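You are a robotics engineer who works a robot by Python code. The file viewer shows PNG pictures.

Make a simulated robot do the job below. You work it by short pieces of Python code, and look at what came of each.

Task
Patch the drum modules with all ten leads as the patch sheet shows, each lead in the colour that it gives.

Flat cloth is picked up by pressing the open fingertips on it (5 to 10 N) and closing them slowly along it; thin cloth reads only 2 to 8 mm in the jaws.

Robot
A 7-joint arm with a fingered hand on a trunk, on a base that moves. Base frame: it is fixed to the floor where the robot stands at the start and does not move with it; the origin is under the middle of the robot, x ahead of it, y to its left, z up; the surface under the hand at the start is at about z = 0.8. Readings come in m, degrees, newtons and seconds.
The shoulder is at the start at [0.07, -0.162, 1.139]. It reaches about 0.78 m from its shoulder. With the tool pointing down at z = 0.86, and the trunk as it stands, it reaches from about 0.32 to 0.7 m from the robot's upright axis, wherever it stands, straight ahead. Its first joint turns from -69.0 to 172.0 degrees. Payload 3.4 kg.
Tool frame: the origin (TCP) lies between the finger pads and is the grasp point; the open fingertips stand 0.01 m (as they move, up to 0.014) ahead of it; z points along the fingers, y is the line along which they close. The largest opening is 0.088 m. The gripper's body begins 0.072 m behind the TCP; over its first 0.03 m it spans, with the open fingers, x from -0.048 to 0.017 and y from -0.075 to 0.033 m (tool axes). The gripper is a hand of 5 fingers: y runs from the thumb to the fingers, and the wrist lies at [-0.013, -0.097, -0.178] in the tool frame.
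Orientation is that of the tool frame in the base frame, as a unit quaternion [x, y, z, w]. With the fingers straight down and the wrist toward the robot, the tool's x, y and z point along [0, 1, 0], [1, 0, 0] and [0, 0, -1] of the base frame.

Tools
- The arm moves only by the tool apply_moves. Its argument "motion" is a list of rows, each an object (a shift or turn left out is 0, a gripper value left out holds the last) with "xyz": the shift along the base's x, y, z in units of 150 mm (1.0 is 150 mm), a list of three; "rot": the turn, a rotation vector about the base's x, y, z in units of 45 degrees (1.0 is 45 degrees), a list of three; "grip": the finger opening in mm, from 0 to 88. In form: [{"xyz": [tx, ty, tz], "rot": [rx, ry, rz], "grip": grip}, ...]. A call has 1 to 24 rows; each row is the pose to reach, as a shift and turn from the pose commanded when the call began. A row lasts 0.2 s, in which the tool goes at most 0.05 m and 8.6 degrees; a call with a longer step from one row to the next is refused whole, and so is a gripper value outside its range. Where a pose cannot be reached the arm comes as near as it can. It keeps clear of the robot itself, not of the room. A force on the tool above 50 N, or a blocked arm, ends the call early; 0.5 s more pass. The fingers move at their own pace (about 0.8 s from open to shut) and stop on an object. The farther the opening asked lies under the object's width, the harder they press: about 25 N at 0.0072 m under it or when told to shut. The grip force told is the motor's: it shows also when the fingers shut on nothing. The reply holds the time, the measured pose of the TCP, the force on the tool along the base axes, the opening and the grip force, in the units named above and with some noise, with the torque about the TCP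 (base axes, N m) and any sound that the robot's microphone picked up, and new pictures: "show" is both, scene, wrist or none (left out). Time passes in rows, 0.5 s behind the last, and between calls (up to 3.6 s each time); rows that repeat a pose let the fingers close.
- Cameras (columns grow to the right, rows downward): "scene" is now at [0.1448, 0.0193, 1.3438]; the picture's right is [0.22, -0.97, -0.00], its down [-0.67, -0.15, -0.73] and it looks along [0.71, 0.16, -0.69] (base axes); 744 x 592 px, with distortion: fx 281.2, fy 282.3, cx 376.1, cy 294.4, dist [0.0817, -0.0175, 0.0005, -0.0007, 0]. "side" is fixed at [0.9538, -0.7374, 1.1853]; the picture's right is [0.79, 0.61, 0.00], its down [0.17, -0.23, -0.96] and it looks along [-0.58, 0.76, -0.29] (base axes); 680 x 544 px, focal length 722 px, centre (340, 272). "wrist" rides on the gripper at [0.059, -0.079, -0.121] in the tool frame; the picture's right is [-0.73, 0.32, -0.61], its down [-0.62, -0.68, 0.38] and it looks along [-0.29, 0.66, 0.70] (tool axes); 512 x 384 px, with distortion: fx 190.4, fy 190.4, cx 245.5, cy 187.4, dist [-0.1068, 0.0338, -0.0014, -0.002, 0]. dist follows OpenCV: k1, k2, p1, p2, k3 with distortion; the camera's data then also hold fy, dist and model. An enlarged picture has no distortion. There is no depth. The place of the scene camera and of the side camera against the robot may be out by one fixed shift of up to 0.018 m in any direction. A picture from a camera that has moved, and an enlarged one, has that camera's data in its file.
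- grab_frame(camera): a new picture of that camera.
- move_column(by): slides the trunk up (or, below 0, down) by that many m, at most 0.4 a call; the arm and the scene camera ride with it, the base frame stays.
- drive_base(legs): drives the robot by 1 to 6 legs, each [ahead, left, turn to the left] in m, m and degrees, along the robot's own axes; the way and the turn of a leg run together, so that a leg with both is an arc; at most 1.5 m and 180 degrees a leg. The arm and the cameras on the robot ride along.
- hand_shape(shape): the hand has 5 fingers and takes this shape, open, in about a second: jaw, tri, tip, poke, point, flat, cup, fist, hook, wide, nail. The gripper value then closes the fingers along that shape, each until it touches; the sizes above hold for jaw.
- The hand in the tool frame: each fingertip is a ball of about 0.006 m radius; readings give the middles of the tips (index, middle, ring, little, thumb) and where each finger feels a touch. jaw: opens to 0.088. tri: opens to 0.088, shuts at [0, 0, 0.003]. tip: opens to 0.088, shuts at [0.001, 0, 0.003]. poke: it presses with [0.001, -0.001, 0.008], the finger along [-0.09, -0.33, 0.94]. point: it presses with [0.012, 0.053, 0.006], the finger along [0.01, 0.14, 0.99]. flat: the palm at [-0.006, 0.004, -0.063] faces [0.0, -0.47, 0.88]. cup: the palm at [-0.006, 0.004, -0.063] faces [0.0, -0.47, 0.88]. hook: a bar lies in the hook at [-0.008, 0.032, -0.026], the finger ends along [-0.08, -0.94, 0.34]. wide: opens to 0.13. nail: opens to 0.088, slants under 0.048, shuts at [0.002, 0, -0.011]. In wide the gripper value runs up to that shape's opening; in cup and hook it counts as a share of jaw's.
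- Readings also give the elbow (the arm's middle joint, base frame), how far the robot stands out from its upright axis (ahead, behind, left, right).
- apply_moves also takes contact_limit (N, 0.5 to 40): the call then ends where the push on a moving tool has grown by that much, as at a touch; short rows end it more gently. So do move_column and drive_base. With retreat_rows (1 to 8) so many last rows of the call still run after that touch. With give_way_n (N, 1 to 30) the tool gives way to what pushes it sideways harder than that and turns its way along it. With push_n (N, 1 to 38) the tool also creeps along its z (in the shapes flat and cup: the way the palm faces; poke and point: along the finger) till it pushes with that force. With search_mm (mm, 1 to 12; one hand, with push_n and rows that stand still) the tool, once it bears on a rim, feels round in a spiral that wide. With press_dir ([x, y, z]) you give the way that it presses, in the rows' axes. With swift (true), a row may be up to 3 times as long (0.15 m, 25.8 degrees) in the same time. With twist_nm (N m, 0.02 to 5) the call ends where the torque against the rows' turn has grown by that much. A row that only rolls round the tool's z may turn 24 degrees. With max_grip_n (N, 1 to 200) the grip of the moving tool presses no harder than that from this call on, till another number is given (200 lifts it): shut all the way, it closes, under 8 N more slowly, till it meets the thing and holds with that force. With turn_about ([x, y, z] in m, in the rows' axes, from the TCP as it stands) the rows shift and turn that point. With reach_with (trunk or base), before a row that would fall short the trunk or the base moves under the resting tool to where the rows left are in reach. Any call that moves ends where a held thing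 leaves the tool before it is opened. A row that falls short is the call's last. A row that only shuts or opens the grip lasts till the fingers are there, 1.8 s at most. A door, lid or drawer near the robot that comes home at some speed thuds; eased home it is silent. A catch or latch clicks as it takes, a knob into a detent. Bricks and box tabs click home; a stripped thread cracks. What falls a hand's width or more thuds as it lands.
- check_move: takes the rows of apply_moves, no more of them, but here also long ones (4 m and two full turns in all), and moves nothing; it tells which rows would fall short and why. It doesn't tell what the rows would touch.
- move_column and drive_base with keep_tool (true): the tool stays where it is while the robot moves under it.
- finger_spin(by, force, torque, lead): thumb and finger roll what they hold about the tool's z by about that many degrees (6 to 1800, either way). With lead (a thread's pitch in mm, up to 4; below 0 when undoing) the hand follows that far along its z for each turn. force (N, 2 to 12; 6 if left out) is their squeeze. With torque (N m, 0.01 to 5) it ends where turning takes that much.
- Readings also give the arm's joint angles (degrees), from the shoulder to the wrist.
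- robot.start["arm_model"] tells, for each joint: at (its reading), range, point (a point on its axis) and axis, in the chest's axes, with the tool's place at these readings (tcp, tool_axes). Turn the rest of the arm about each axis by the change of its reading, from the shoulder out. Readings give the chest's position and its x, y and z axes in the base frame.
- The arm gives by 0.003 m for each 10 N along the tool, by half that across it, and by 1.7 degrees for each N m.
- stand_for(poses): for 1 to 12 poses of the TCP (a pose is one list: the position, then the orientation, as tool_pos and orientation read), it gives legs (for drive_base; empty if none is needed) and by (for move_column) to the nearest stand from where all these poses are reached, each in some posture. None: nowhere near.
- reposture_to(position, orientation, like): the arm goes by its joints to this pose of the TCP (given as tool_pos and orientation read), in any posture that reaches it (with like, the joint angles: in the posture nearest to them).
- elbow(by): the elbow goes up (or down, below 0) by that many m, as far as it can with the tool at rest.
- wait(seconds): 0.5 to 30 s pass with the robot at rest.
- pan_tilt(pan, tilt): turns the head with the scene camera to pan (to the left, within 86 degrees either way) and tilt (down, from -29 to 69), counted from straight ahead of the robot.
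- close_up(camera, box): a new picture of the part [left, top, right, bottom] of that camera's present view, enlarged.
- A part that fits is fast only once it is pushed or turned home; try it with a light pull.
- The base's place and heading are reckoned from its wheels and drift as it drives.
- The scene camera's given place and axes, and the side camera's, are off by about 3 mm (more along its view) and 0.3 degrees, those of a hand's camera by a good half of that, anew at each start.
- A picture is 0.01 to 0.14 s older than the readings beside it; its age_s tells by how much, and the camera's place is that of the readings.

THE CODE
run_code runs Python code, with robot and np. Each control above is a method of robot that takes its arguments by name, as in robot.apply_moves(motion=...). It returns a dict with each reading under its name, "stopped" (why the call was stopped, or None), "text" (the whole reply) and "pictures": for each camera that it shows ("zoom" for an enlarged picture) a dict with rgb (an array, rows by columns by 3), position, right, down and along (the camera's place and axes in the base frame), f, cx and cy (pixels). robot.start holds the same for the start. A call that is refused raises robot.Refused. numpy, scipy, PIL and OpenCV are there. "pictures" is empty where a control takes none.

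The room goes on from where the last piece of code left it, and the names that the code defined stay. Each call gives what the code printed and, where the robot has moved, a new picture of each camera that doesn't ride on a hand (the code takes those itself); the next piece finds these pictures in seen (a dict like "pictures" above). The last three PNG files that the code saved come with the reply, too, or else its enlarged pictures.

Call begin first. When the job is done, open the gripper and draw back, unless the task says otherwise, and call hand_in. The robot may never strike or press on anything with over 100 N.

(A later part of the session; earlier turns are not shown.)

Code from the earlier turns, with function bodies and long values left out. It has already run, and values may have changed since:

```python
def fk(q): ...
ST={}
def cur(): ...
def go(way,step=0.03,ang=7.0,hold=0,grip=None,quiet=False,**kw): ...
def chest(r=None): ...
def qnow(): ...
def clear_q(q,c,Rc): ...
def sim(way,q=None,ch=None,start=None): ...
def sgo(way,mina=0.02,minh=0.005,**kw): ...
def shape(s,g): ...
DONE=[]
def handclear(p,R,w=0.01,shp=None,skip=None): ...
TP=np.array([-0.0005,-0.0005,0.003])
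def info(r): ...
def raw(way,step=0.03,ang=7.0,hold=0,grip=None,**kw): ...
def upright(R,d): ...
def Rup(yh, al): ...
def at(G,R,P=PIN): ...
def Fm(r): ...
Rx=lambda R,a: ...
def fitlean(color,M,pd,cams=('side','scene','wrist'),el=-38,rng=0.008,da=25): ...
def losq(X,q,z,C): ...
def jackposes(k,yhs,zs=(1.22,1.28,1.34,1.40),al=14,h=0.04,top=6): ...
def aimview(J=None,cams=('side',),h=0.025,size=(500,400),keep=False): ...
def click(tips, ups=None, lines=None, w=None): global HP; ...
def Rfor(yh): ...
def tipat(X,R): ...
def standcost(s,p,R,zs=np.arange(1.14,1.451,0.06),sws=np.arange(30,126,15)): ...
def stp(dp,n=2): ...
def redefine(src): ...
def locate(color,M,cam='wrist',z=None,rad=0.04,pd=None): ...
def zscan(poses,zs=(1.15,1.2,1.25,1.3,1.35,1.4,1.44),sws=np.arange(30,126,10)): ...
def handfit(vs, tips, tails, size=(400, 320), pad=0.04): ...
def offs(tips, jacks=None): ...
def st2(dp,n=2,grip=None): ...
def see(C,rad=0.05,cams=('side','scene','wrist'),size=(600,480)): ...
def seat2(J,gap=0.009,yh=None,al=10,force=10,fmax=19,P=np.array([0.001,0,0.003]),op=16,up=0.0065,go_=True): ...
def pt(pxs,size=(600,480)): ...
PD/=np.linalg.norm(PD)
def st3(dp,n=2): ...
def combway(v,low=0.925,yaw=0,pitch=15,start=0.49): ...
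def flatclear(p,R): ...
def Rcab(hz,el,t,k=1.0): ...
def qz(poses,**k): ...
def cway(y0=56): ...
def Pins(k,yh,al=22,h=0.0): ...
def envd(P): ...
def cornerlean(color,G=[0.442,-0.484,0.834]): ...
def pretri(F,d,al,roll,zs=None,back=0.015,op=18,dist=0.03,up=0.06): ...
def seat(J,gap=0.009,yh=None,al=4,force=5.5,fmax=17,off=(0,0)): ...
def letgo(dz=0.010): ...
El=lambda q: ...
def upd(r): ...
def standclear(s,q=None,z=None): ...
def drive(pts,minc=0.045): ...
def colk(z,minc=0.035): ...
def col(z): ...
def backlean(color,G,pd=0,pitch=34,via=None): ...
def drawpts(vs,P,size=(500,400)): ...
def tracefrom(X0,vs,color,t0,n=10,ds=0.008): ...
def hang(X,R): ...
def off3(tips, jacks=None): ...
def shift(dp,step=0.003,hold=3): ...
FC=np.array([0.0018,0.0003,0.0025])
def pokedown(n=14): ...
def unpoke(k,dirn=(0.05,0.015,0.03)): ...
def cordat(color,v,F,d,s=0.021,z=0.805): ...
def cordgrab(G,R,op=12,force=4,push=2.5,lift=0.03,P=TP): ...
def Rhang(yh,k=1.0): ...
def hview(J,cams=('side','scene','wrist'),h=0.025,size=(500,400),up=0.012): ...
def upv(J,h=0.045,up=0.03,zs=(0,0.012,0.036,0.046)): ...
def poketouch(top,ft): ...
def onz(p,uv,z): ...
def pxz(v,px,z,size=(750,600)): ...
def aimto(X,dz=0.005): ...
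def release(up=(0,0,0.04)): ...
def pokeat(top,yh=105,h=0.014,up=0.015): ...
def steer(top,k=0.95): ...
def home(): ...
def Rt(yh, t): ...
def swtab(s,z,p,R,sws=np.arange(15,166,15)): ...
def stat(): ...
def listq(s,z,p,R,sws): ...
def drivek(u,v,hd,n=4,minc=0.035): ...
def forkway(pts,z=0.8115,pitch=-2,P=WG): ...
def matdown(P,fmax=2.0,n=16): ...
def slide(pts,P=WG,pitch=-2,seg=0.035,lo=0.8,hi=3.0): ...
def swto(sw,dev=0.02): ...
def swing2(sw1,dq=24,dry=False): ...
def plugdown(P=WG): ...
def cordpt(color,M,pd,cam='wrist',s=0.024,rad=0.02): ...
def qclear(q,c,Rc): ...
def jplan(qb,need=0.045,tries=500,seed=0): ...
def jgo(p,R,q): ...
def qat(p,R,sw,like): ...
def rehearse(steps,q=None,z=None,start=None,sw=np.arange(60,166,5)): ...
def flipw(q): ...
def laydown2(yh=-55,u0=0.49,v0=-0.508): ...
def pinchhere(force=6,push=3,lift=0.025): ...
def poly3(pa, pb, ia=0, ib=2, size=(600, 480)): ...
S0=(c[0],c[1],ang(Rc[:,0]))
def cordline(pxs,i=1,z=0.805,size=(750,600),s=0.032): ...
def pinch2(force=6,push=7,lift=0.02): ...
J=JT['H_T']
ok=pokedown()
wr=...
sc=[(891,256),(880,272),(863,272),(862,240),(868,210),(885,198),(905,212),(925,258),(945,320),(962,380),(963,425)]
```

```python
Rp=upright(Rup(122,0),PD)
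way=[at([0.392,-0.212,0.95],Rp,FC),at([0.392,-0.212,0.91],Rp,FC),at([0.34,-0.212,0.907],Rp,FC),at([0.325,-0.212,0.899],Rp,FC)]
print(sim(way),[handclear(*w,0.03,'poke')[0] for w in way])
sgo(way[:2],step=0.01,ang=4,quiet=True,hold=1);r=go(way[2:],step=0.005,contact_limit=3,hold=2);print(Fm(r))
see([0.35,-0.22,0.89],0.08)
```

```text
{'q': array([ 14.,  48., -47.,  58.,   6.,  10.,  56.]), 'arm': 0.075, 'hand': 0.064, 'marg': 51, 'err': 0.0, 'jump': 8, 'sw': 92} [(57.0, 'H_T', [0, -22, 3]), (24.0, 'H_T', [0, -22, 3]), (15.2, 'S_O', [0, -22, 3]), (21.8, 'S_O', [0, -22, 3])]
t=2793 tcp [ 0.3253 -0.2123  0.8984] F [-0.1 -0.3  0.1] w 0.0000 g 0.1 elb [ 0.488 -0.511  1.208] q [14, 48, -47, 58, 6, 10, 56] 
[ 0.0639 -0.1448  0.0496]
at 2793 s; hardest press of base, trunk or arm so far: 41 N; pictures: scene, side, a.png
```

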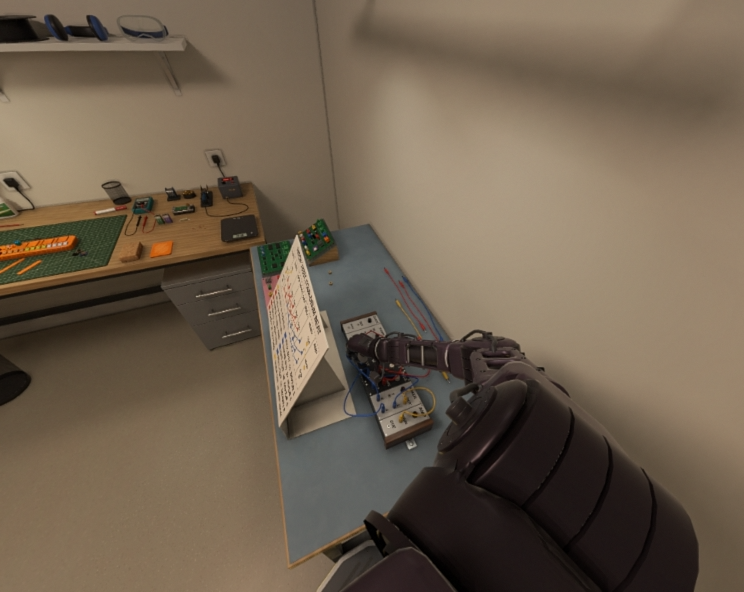

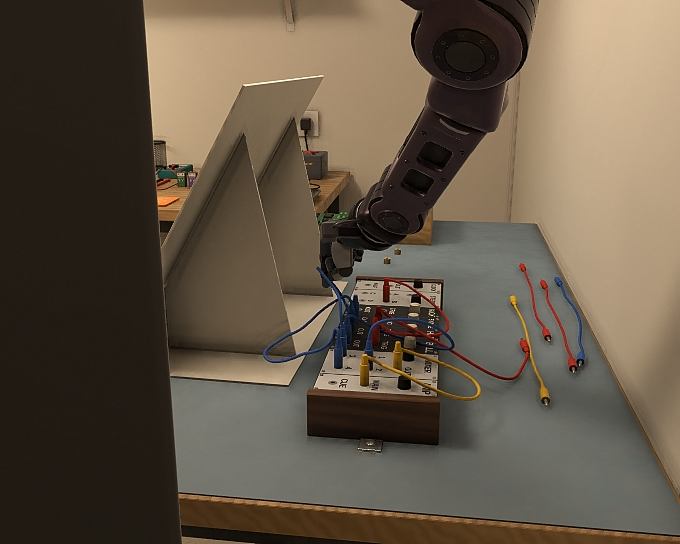

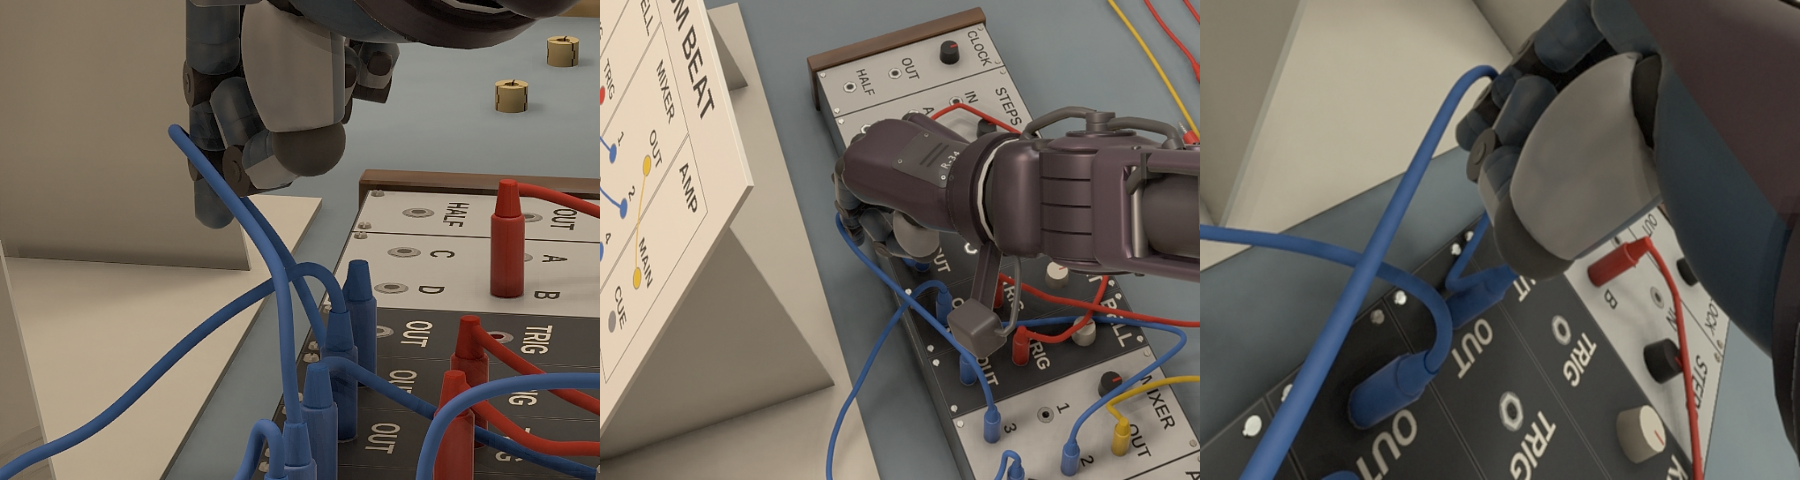

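```python
way=[at([0.305,-0.212,0.892],Rp,FC),at([0.292,-0.212,0.878],Rp,FC)]
print(sim(way),[handclear(*w,0.03,'poke') for w in way])
if min(handclear(*w,0.03,'poke')[0][0] for w in way)>8:
    r=sgo(way,step=0.004,contact_limit=3,hold=2);print(Fm(r))
    see([0.33,-0.22,0.88],0.08)
```

```text
{'q': array([ 17.,  41., -46.,  52.,   5.,  10.,  54.]), 'arm': 0.113, 'hand': 0.029, 'marg': 50, 'err': 0.0, 'jump': 5, 'sw': 85} [[(33.1, 'sheet', [0, -22, 3]), (36.5, 'H_O', [0, -27, -14]), (37.7, 'S_O', [0, -27, -14])], [(18.9, 'sheet', [0, -22, 3]), (34.3, 'S_O', [-33, -3, -36]), (41.0, 'case', [0, -22, 3])]]
t=2796 tcp [ 0.2929 -0.2134  0.8775] F [ 1.3 -0.4  0.5] w 0.0000 g 0.1 elb [ 0.458 -0.505  1.194] q [17, 41, -47, 52, 4, 10, 53] 
[ 0.6269 -0.4891  0.0089]
at 2796 s; hardest press of base, trunk or arm so far: 41 N; pictures: scene, side, a.png
```

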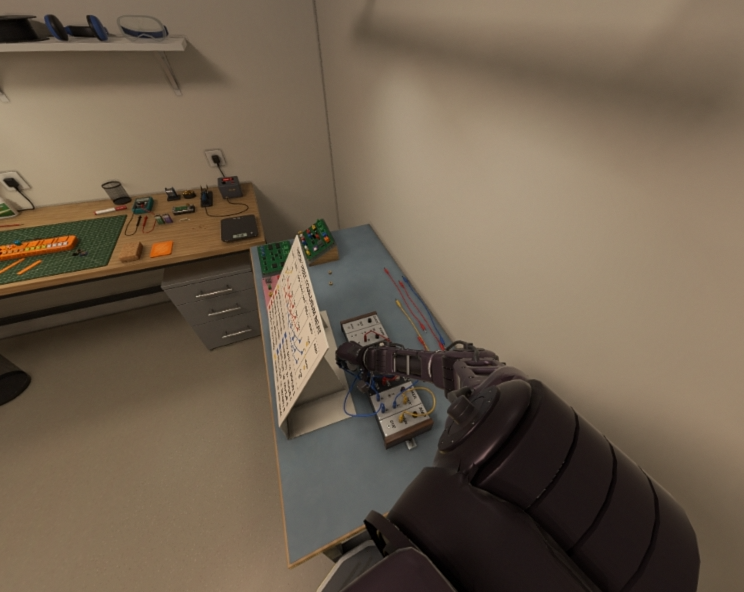

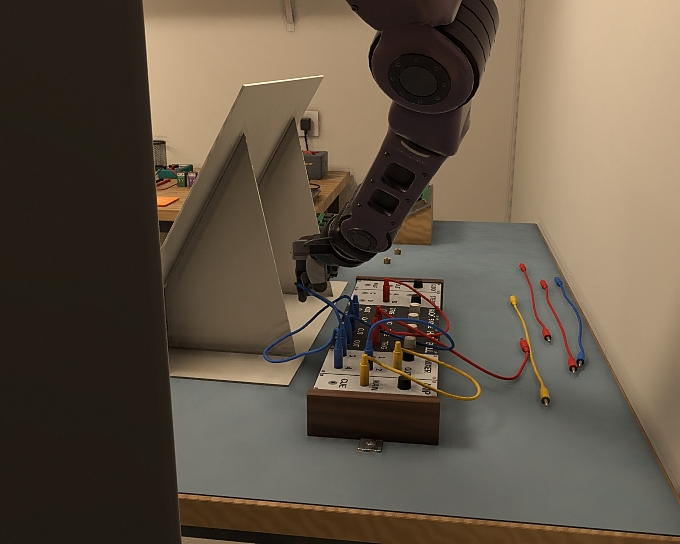

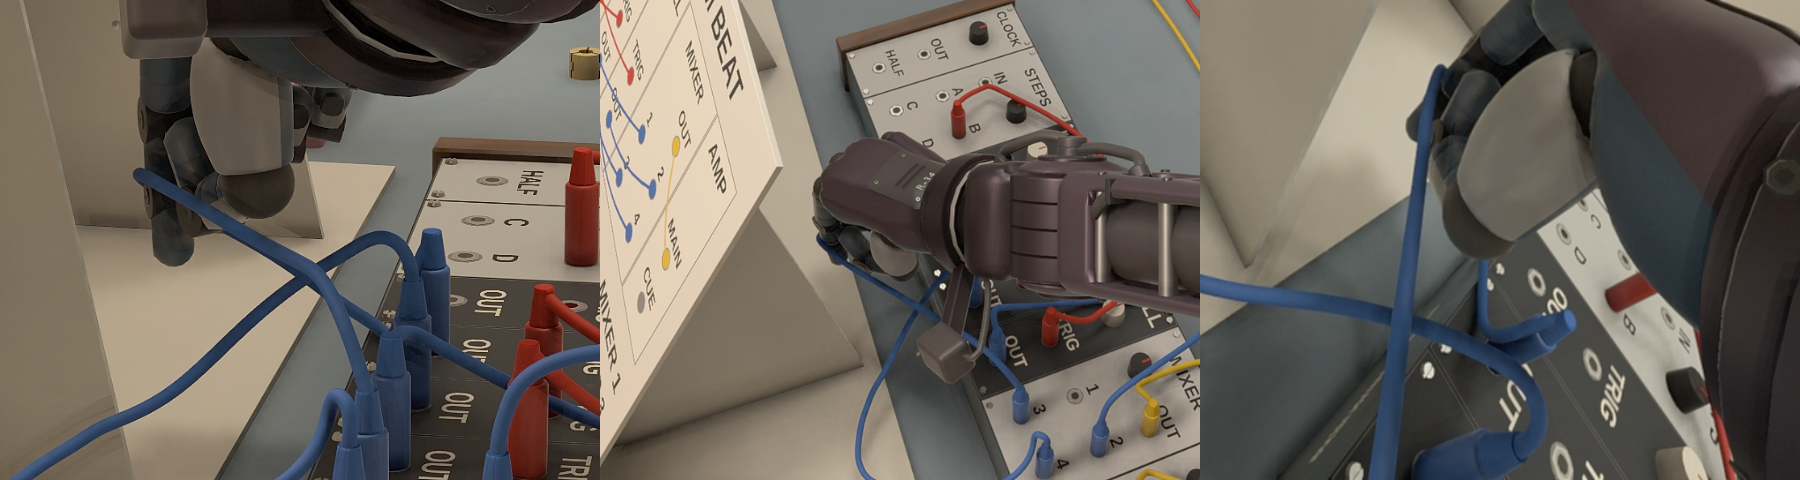

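```python
way=[at([0.305,-0.212,0.895],Rp,FC),at([0.335,-0.212,0.92],Rp,FC),at([0.39,-0.212,0.96],Rp,FC),at([0.44,-0.22,0.98],Rp,FC)]
r=sgo(way,step=0.006,contact_limit=3,hold=4);print(Fm(r));see([0.35,-0.21,0.89],0.09)
```

```text
t=2805 tcp [ 0.4417 -0.2196  0.9793] F [-0.  -0.6 -0.6] w 0.0000 g 0.1 elb [ 0.568 -0.523  1.296] q [4, 69, -43, 69, 13, 18, 60] 
[-0.1176 -0.326  -0.1911]
at 2805 s; hardest press of base, trunk or arm so far: 41 N; pictures: scene, side, a.png
```

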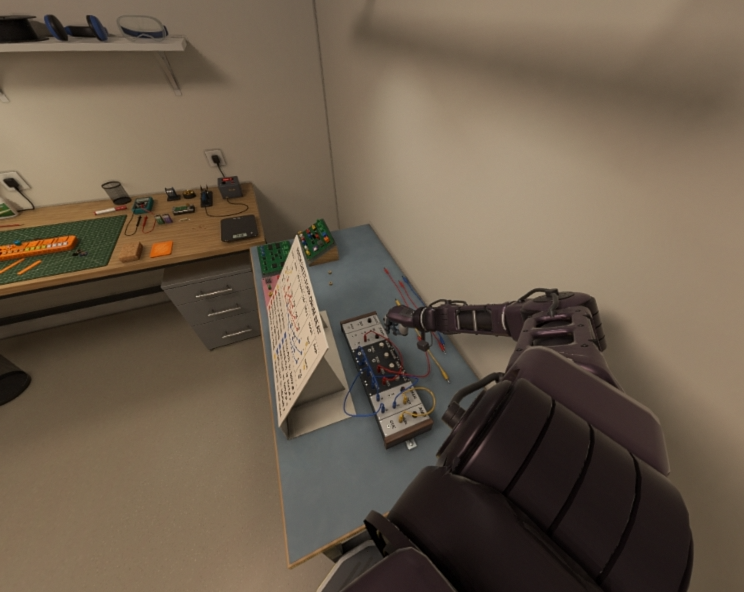

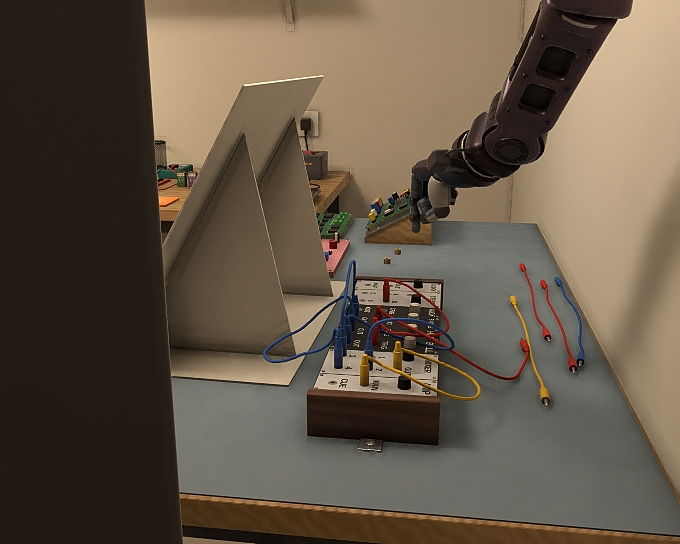

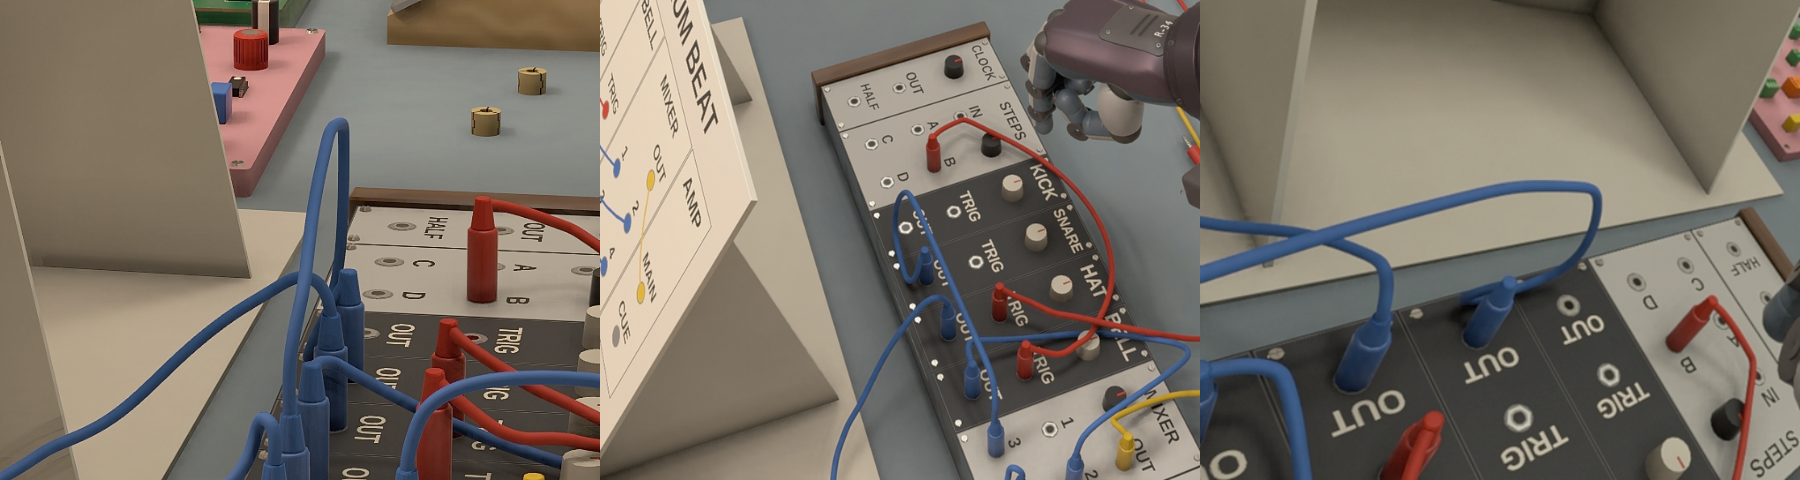

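```python
see([0.575,-0.19,0.81],0.07)
```

```text
at 2805 s; hardest press of base, trunk or arm so far: 41 N; pictures: a.png
```

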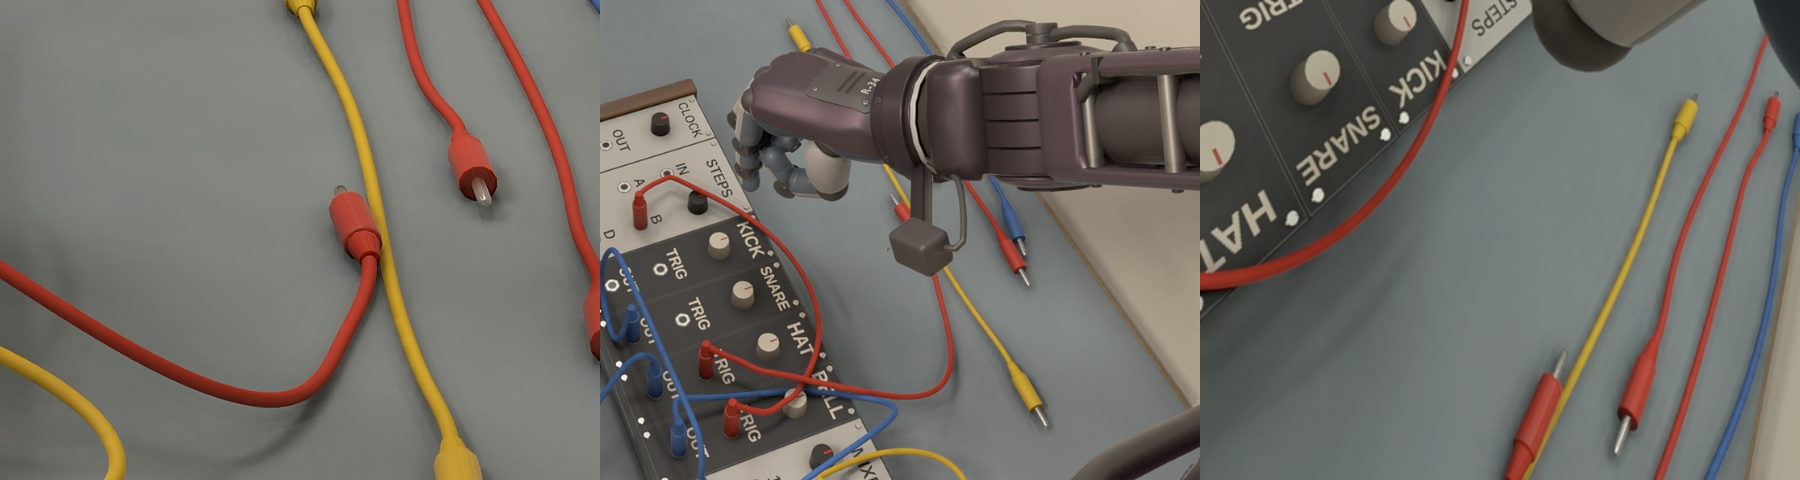

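```python
print(pt([(338,187),(893,194),(1563,352)]))
C3=poly3([(938,278),(945,310),(951,340),(950,370),(935,392),(900,397)],[(371,255),(360,295),(340,345),(320,380),(290,398),(250,397),(200,383),(120,345)],1,0)
for q_ in [(384,265),(395,310),(412,365)]: print('y',pxz(ST['vs'][0],q_,0.804,(600,480)))
print('r',pxz(ST['vs'][0],(370,256),0.807,(600,480)))
print('sw   ',' '.join('%6d'%s for s in np.arange(15,166,15)))
for nm,(p_,R_) in {'pinch-10':at([0.58,-0.21,0.808],Rup(-10,0),TP),'D60':at([0.39,-0.145,0.915],Rup(60,0),TP),'D100':at([0.39,-0.135,0.915],Rup(100,0),TP)}.items():
    print(nm)
    for z in (1.22,1.28,1.31,1.34,1.4): print(z,swtab(S0,z,p_,R_))
```

```text
(array([ 0.5875, -0.1515,  0.8095]), array([0.3, 1.6, 1.8]))
[ 0.5853 -0.2269  0.8089] [0.1 0.1]
[ 0.5786 -0.2498  0.8061] [0. 0.]
[ 0.5707 -0.2721  0.8069] [0. 0.]
[ 0.5567 -0.2944  0.8133] [0. 0.]
[ 0.5348 -0.3107  0.8265] [0. 0.]
[ 0.5191 -0.3035  0.8255] [6.1 6.1]
y [ 0.596  -0.1895  0.804 ]
y [ 0.5957 -0.2179  0.804 ]
y [ 0.5962 -0.2504  0.804 ]
r [ 0.5921 -0.1913  0.807 ]
sw        15     30     45     60     75     90    105    120    135    150    165
pinch-10
1.22   --     --     --     --     --     --   111/ 2 114/ 8 116/14 118/ 1   --  
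1.28 108/ 7 109/ 6 109/ 5 110/ 6 111/ 7 112/10 113/12 114/14 115/14 116/14   --  
1.31   --     --     --     --     --     --     --     --     --     --     --  
1.34   --     --     --     --     --     --     --     --     --     --     --  
1.4   --     --     --     --     --     --     --     --     --     --     --  
D60
1.22   --     --     --     --    85/ 1  84/ 7  81/15  77/13   --    67/ 2  61/ 2
1.28  76/ 1  79/ 0  81/ 1  82/ 4  82/ 8  81/13  78/20  75/23  71/ 2   --     --  
1.31  74/ 6  77/ 5  79/ 6  80/ 8  80/12  79/17  77/23  73/28  70/ 6   --     --  
1.34  72/12  75/11  77/12  78/13  78/16  77/21  75/26  72/32  68/11   --     --  
1.4  67/25  70/24  71/24  72/25  72/27  72/30  70/34  68/38  65/19  62/ 2   --  
D100
1.22   --   106/ 3 131/10 130/17 112/25 104/34 107/43 121/12 132/ 0 128/ 4 121/ 4
1.28 129/ 9 133/13 136/19 138/25 126/32 118/40 120/49 132/27 131/ 2   --     --  
1.31 128/14 131/19 134/24 136/30 136/36 128/44 130/51 133/33 130/ 8   --     --  
1.34 123/20 129/24 132/29 134/35 135/41 134/48 133/53 132/38 129/15   --     --  
1.4 110/34 121/37 127/37 128/37 129/37 129/37 128/37 127/37 125/26 122/ 7   --
at 2805 s; hardest press of base, trunk or arm so far: 41 N; pictures: none, as the robot has not moved
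```

```python
shape('tri',12);c,Rc=chest()
pb=at([0.570,-0.268,0.865+c[2]-1.28],Rup(-6,0),TP);listq(S0,c[2],*pb,[120,130,138])
q=qat(*pb,132,[50,66,-100,71,55,-65,150]);print(np.degrees(q).round(),qclear(q,c,Rc))
path=jplan(q);qa=qnow()
for qb in path:
    print([ ((c+Rc@fk(qa+(qb-qa)*t)[0]).round(3).tolist(),round(float(min(clear_q(qa+(qb-qa)*t,c,Rc))),3)) for t in (0.25,0.5,0.75,1)]);qa=qb
```

```text
sw 120 [60, 73, -101, 77, 60, -75, 140] arm 0.100 self 0.192 marg 5
  sw 120 [60, 73, -101, 77, -120, 75, -40] arm 0.100 self 0.192 marg 5
  sw 130 [76, 70, -125, 77, 66, -69, 143] arm 0.111 self 0.191 marg 11
  sw 130 [76, 70, -125, 77, -114, 69, -37] arm 0.111 self 0.191 marg 11
  sw 138 [86, 67, -140, 77, 71, -64, 146] arm 0.122 self 0.189 marg 6
  sw 138 [86, 67, -140, 77, -109, 64, -34] arm 0.122 self 0.189 marg 6
[  79.   70. -129.   77.   67.  -68.  144.] 0.0916621692094928
[([0.442, -0.198, 0.992], 0.079), ([0.446, -0.176, 1.006], 0.082), ([0.454, -0.156, 1.021], 0.085), ([0.464, -0.139, 1.037], 0.086)]
[([0.49, -0.134, 1.039], 0.086), ([0.52, -0.134, 1.042], 0.086), ([0.552, -0.14, 1.047], 0.084), ([0.585, -0.151, 1.054], 0.058)]
[([0.575, -0.176, 1.032], 0.069), ([0.569, -0.204, 1.016], 0.079), ([0.568, -0.235, 1.009], 0.087), ([0.571, -0.268, 1.01], 0.092)]
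at 2808 s; hardest press of base, trunk or arm so far: 41 N; pictures: scene, side
```

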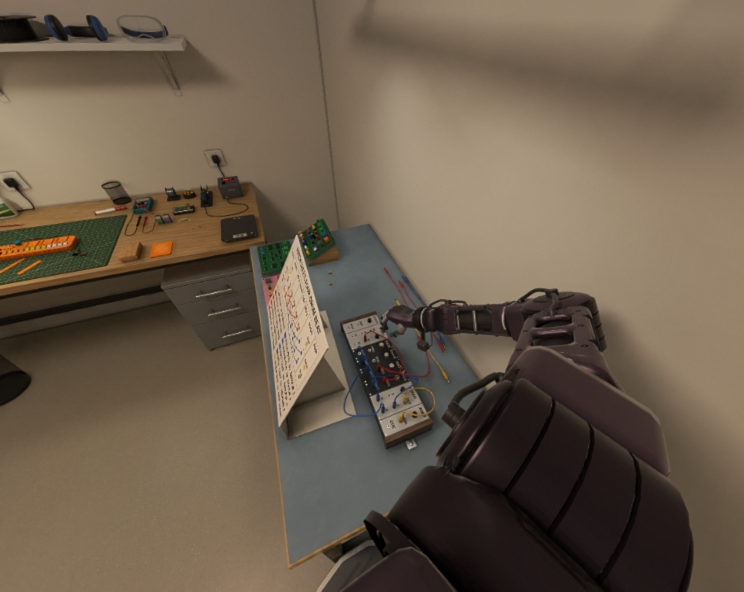

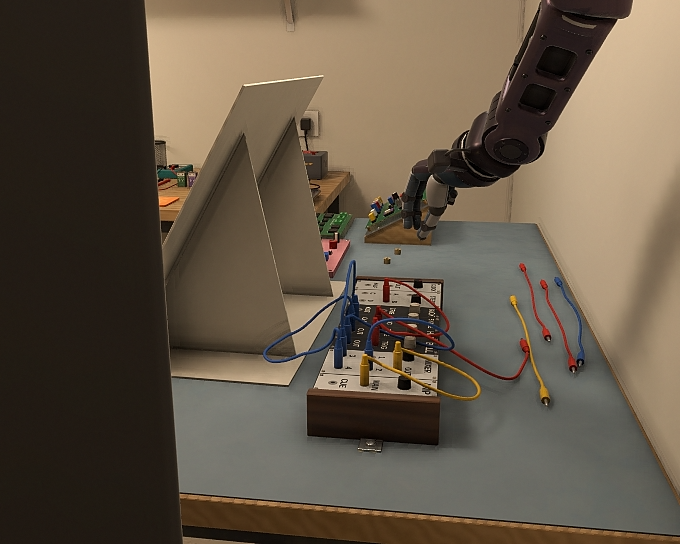

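```python
jgo(*pb,q);col(1.28);R=Rup(-6,0)
way=[at([0.570,-0.268,0.83],R,TP)];print(sim(way));sgo(way,step=0.008,hold=2,minh=0);stat()
see([0.58,-0.245,0.81],0.055,cams=('side','wrist'),size=(750,600))
```

```text
[[31, 73, -66, 69, 29, -5, 94], [58, 78, -96, 69, 44, -36, 116], [79, 70, -129, 77, 67, -68, 144]]
z 1.422 sw 128 clear [0.106 0.092] [74, 72, -121, 78, 65, -71, 143] [ 0.571 -0.268  1.011]
{'q': array([  70.,   66., -125.,   70.,   68.,  -64.,  144.]), 'arm': 0.11, 'hand': 0.064, 'marg': 14, 'err': 0.0, 'jump': 4, 'sw': 135}
t=2817 tcp [ 0.5709 -0.2681  0.8329] F [-0.9 -0.1  0.9] w 0.0105 g 0.1 elb [ 0.519 -0.43   1.212] q [70, 66, -124, 71, 67, -65, 145] 
z 1.279 sw 134 clear [0.112 0.065] [70, 66, -124, 71, 67, -65, 145] [ 0.571 -0.268  0.833]
at 2817 s; hardest press of base, trunk or arm so far: 41 N; pictures: scene, side, a.png
```

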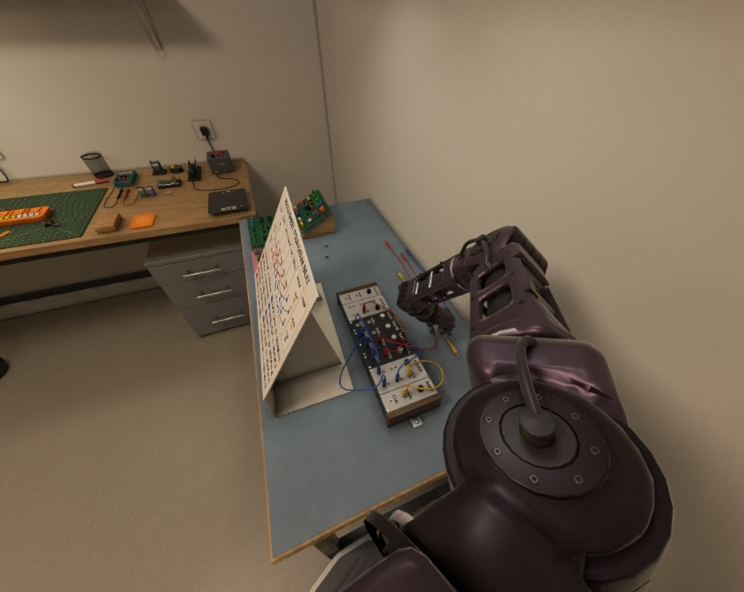

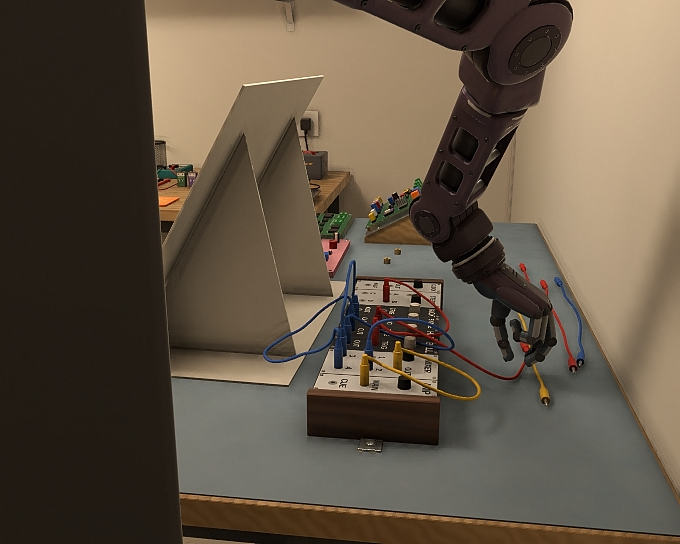

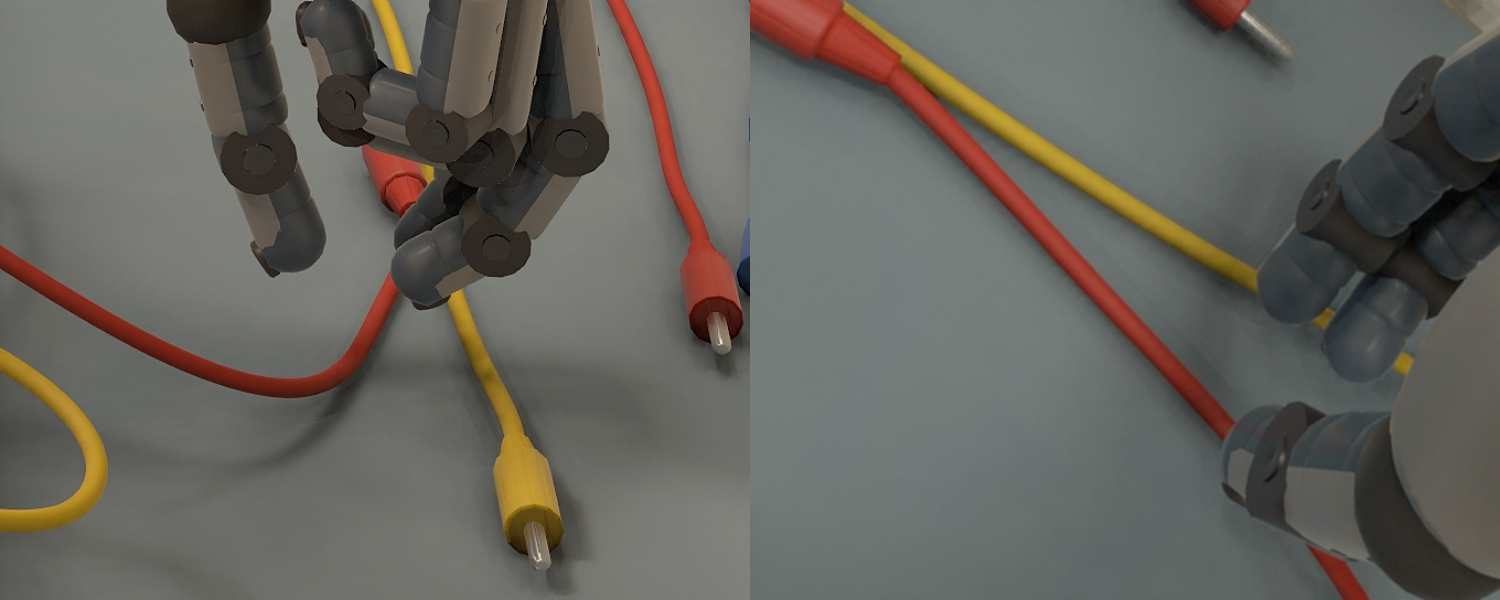

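```python
G=cordline([(895,74),(960,141),(1040,227),(1130,322),(1225,425)],s=0.026)
sgo([at([0.571,-0.268,0.816],R,TP)],step=0.005,minh=-0.003,quiet=True)
r=raw([at([0.571,-0.268,0.802],R,TP)],step=0.0012,contact_limit=2.5);X=cur()[0]+R@TP;print(X,bool(r['stopped']));info(r)
way=[at([0.567,-0.245,X[2]+0.0003],R,TP),at([0.567,G[1]-0.002,X[2]+0.0003],R,TP)];print(sim(way))
r=raw(way,step=0.0035,hold=2,contact_limit=7);info(r);print(cur()[0]+R@TP)
see([0.575,-0.21,0.81],0.045,cams=('side','wrist'),size=(750,600))
```

```text
[[0.5906, -0.1989, 0.807], [0.5884, -0.2117, 0.805], [0.5836, -0.2283, 0.805], [0.5781, -0.2476, 0.805], [0.5717, -0.269, 0.805]] [0.    0.013 0.03  0.05  0.073] G [ 0.5848 -0.2242] toward plug 74
[ 0.5725 -0.2694  0.8115] True
w 0.0107 g 0.0 F [-0.3  0.3  0.1] tips [[7.5, 12.2, 4.6], [-7.2, 12.3, 4.1], [0.3, -12.3, 3.0]] touch [None, None, None]  stopped in row 7: the force on the tool changed by as much as was asked; the commanded pose now lies on the row's line, as far along as the tool got
{'q': array([  61.,   56., -117.,   49.,   75.,  -61.,  133.]), 'arm': 0.092, 'hand': 0.047, 'marg': 19, 'err': 0.0, 'jump': 9, 'sw': 134}
w 0.0114 g 0.0 F [-0.1  0.5  0.7] tips [[7.5, 12.2, 4.6], [-7.2, 12.3, 4.1], [0.3, -12.3, 3.0]] touch [None, None, None]  
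[ 0.5649 -0.2261  0.8115]
at 2824 s; hardest press of base, trunk or arm so far: 41 N; pictures: scene, side, a.png
```

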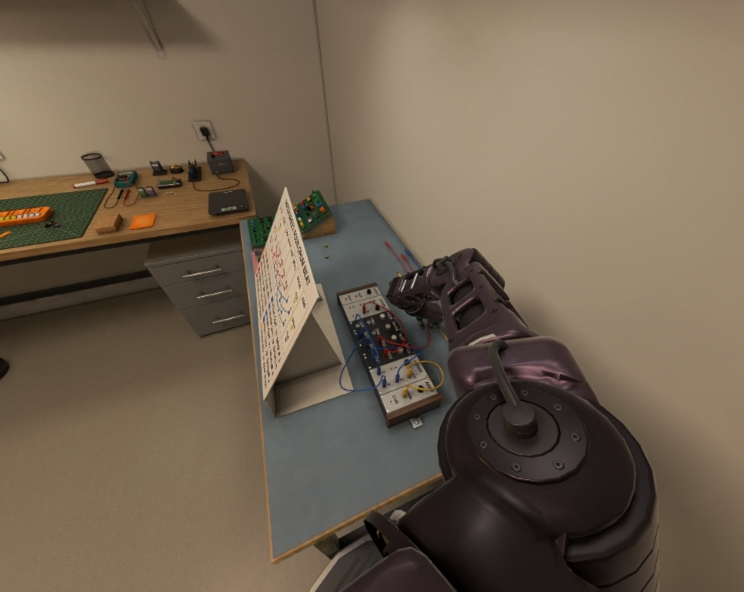

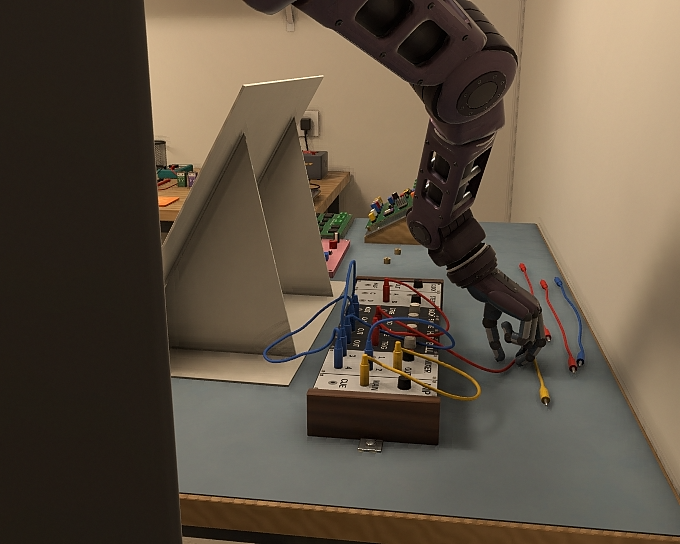

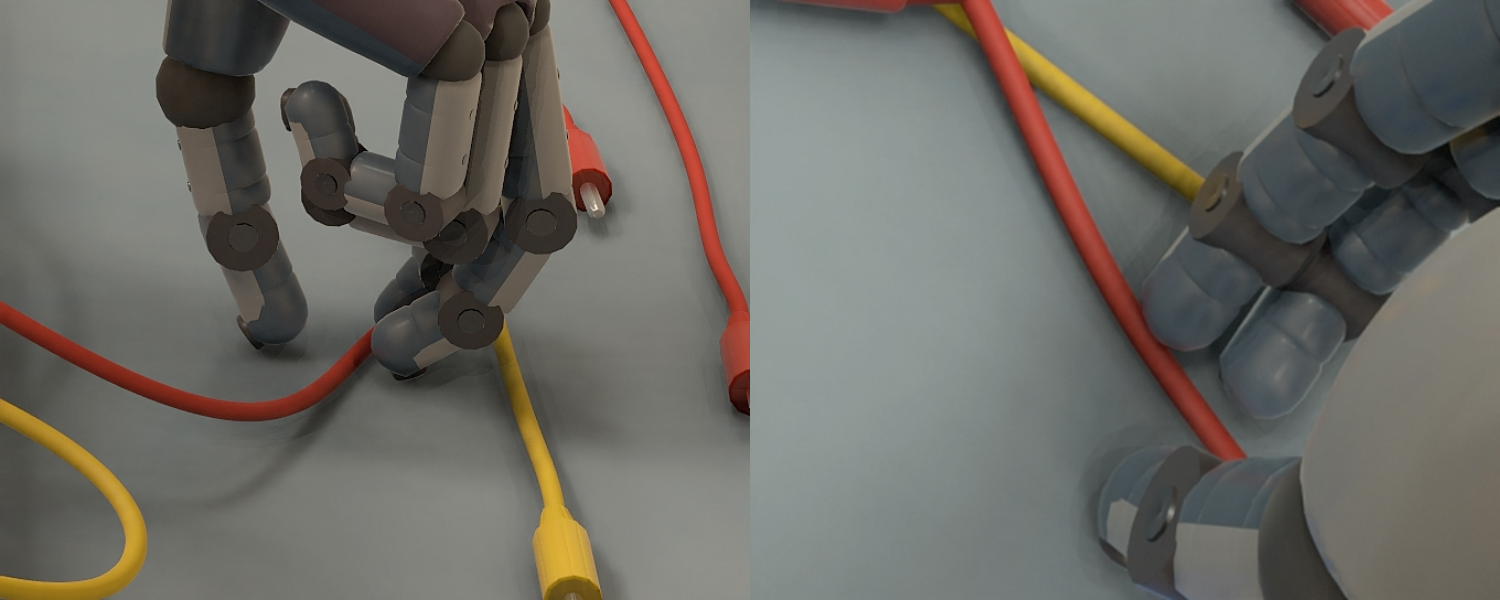

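```python
see([0.585,-0.19,0.81],0.06,cams=('side','wrist'),size=(750,600))
```

```text
at 2824 s; hardest press of base, trunk or arm so far: 41 N; pictures: a.png
```

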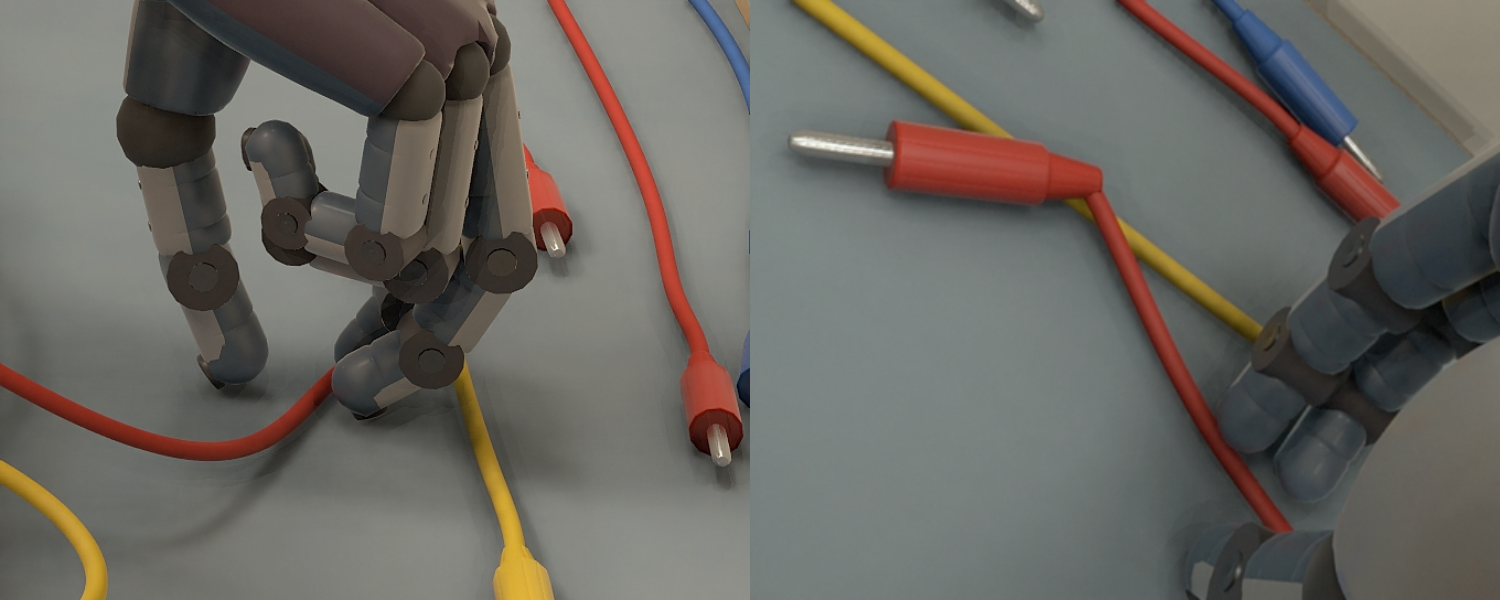

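```python
shift([0.002,0.006,0.001],step=0.002,hold=1);pinch2(force=6,push=5,lift=0.03);stat()
see(cur()[0]+[0.005,0.02,-0.015],0.055,cams=('side','wrist'),size=(750,600))
```

```text
touch [ 0.5685 -0.2195  0.8118] True
w 0.0114 g 0.0 F [-0.1  0.4  3.4] tips [[6.2, 11.4, 4.7], [-7.2, 11.4, 3.2], [0.8, -13.1, 2.4]] touch [[7.2, 11.3, 10.0], None, [2.9, -14.6, 10.9]]  
[ 0.5681 -0.2182  0.8115]
w 0.0000 g 6.3 F [ 0.9 -1.   5.1] tips [[7.3, -3.6, 2.0], [-6.4, -0.1, 4.8], [-1.1, -4.1, 3.2]] touch [None, [-8.5, -0.2, 12.2], None]  
[ 0.5685 -0.2197  0.8116]
w 0.0000 g 6.0 F [-0.5  0.3  1. ] tips [[7.3, -3.6, 2.0], [-5.6, 1.1, 4.2], [-1.1, -4.1, 3.2]] touch [None, None, None]  
z 1.281 sw 129 clear [0.121 0.071] [65, 60, -115, 55, 71, -66, 133] [ 0.569 -0.219  0.843]
at 2832 s; hardest press of base, trunk or arm so far: 41 N; pictures: scene, side, a.png
```

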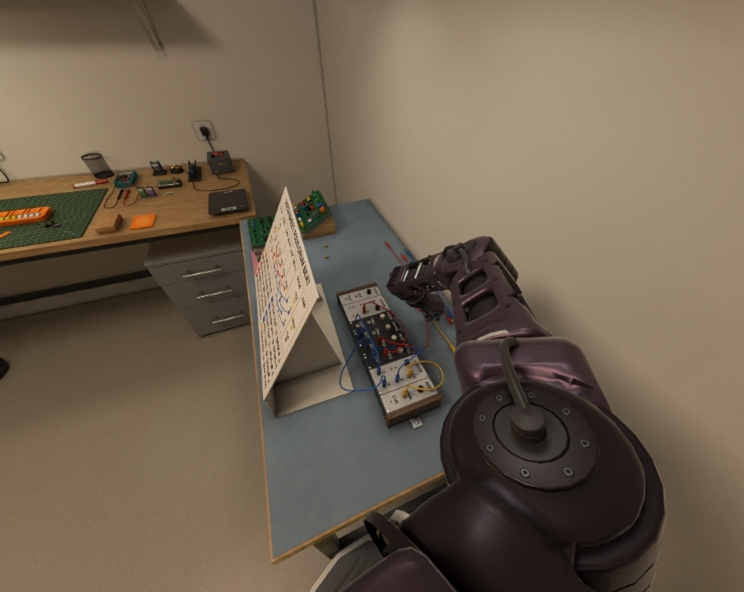

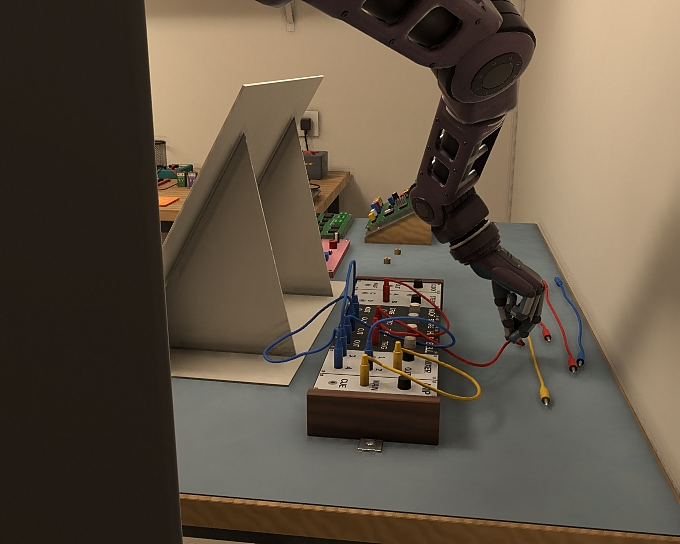

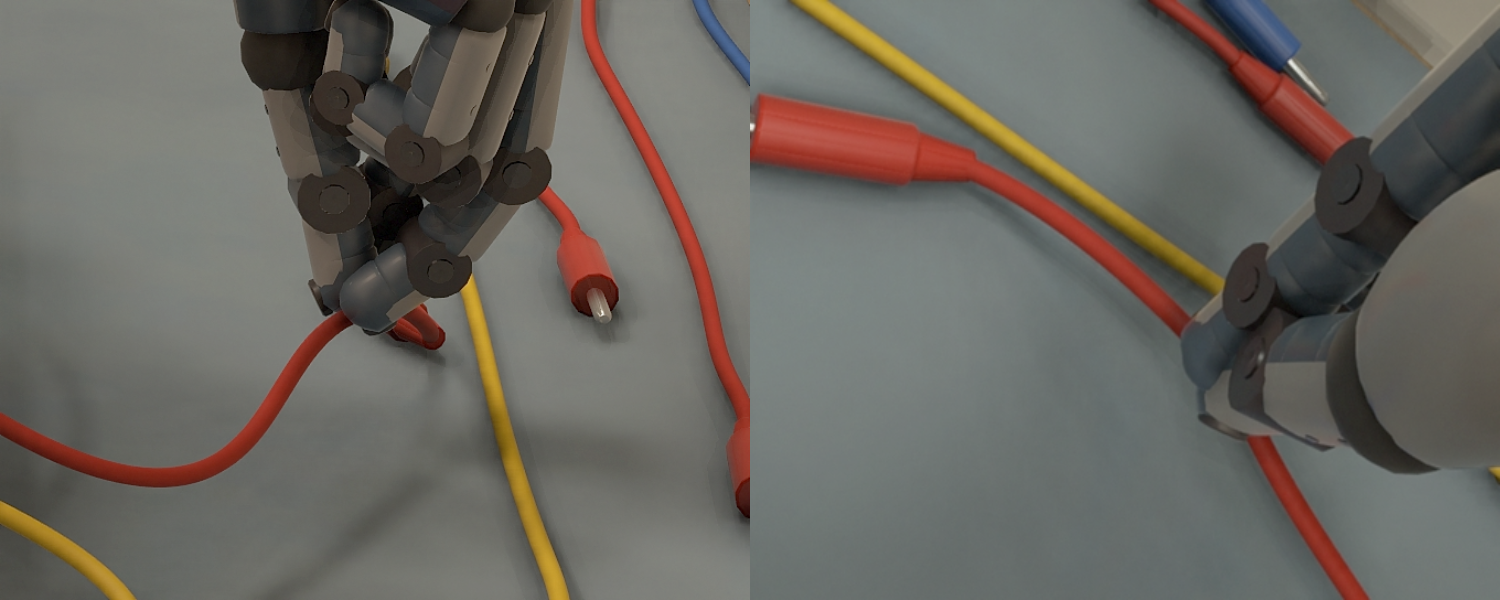

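```python
sgo([at([0.56,-0.215,0.865],Rup(5,0),TP)],step=0.004,ang=3,quiet=True);col(1.32)
way=[at([0.54,-0.195,0.93],Rup(35,0),TP)];print(sim(way));sgo(way,step=0.005,ang=3,quiet=True,hold=1);stat();col(1.36);stat()
see(cur()[0]+[-0.01,0.02,-0.045],0.08)
```

```text
{'q': array([  77.,   73., -119.,   79.,   48.,  -56.,  114.]), 'arm': 0.102, 'hand': 0.104, 'marg': 17, 'err': 0.0, 'jump': 4, 'sw': 123}
z 1.322 sw 123 clear [0.103 0.116] [76, 73, -117, 79, 47, -56, 115] [ 0.54  -0.193  0.933]
z 1.356 sw 123 clear [0.101 0.115] [77, 73, -119, 80, 48, -56, 115] [ 0.541 -0.193  0.971]
at 2839 s; hardest press of base, trunk or arm so far: 41 N; pictures: scene, side, a.png
```

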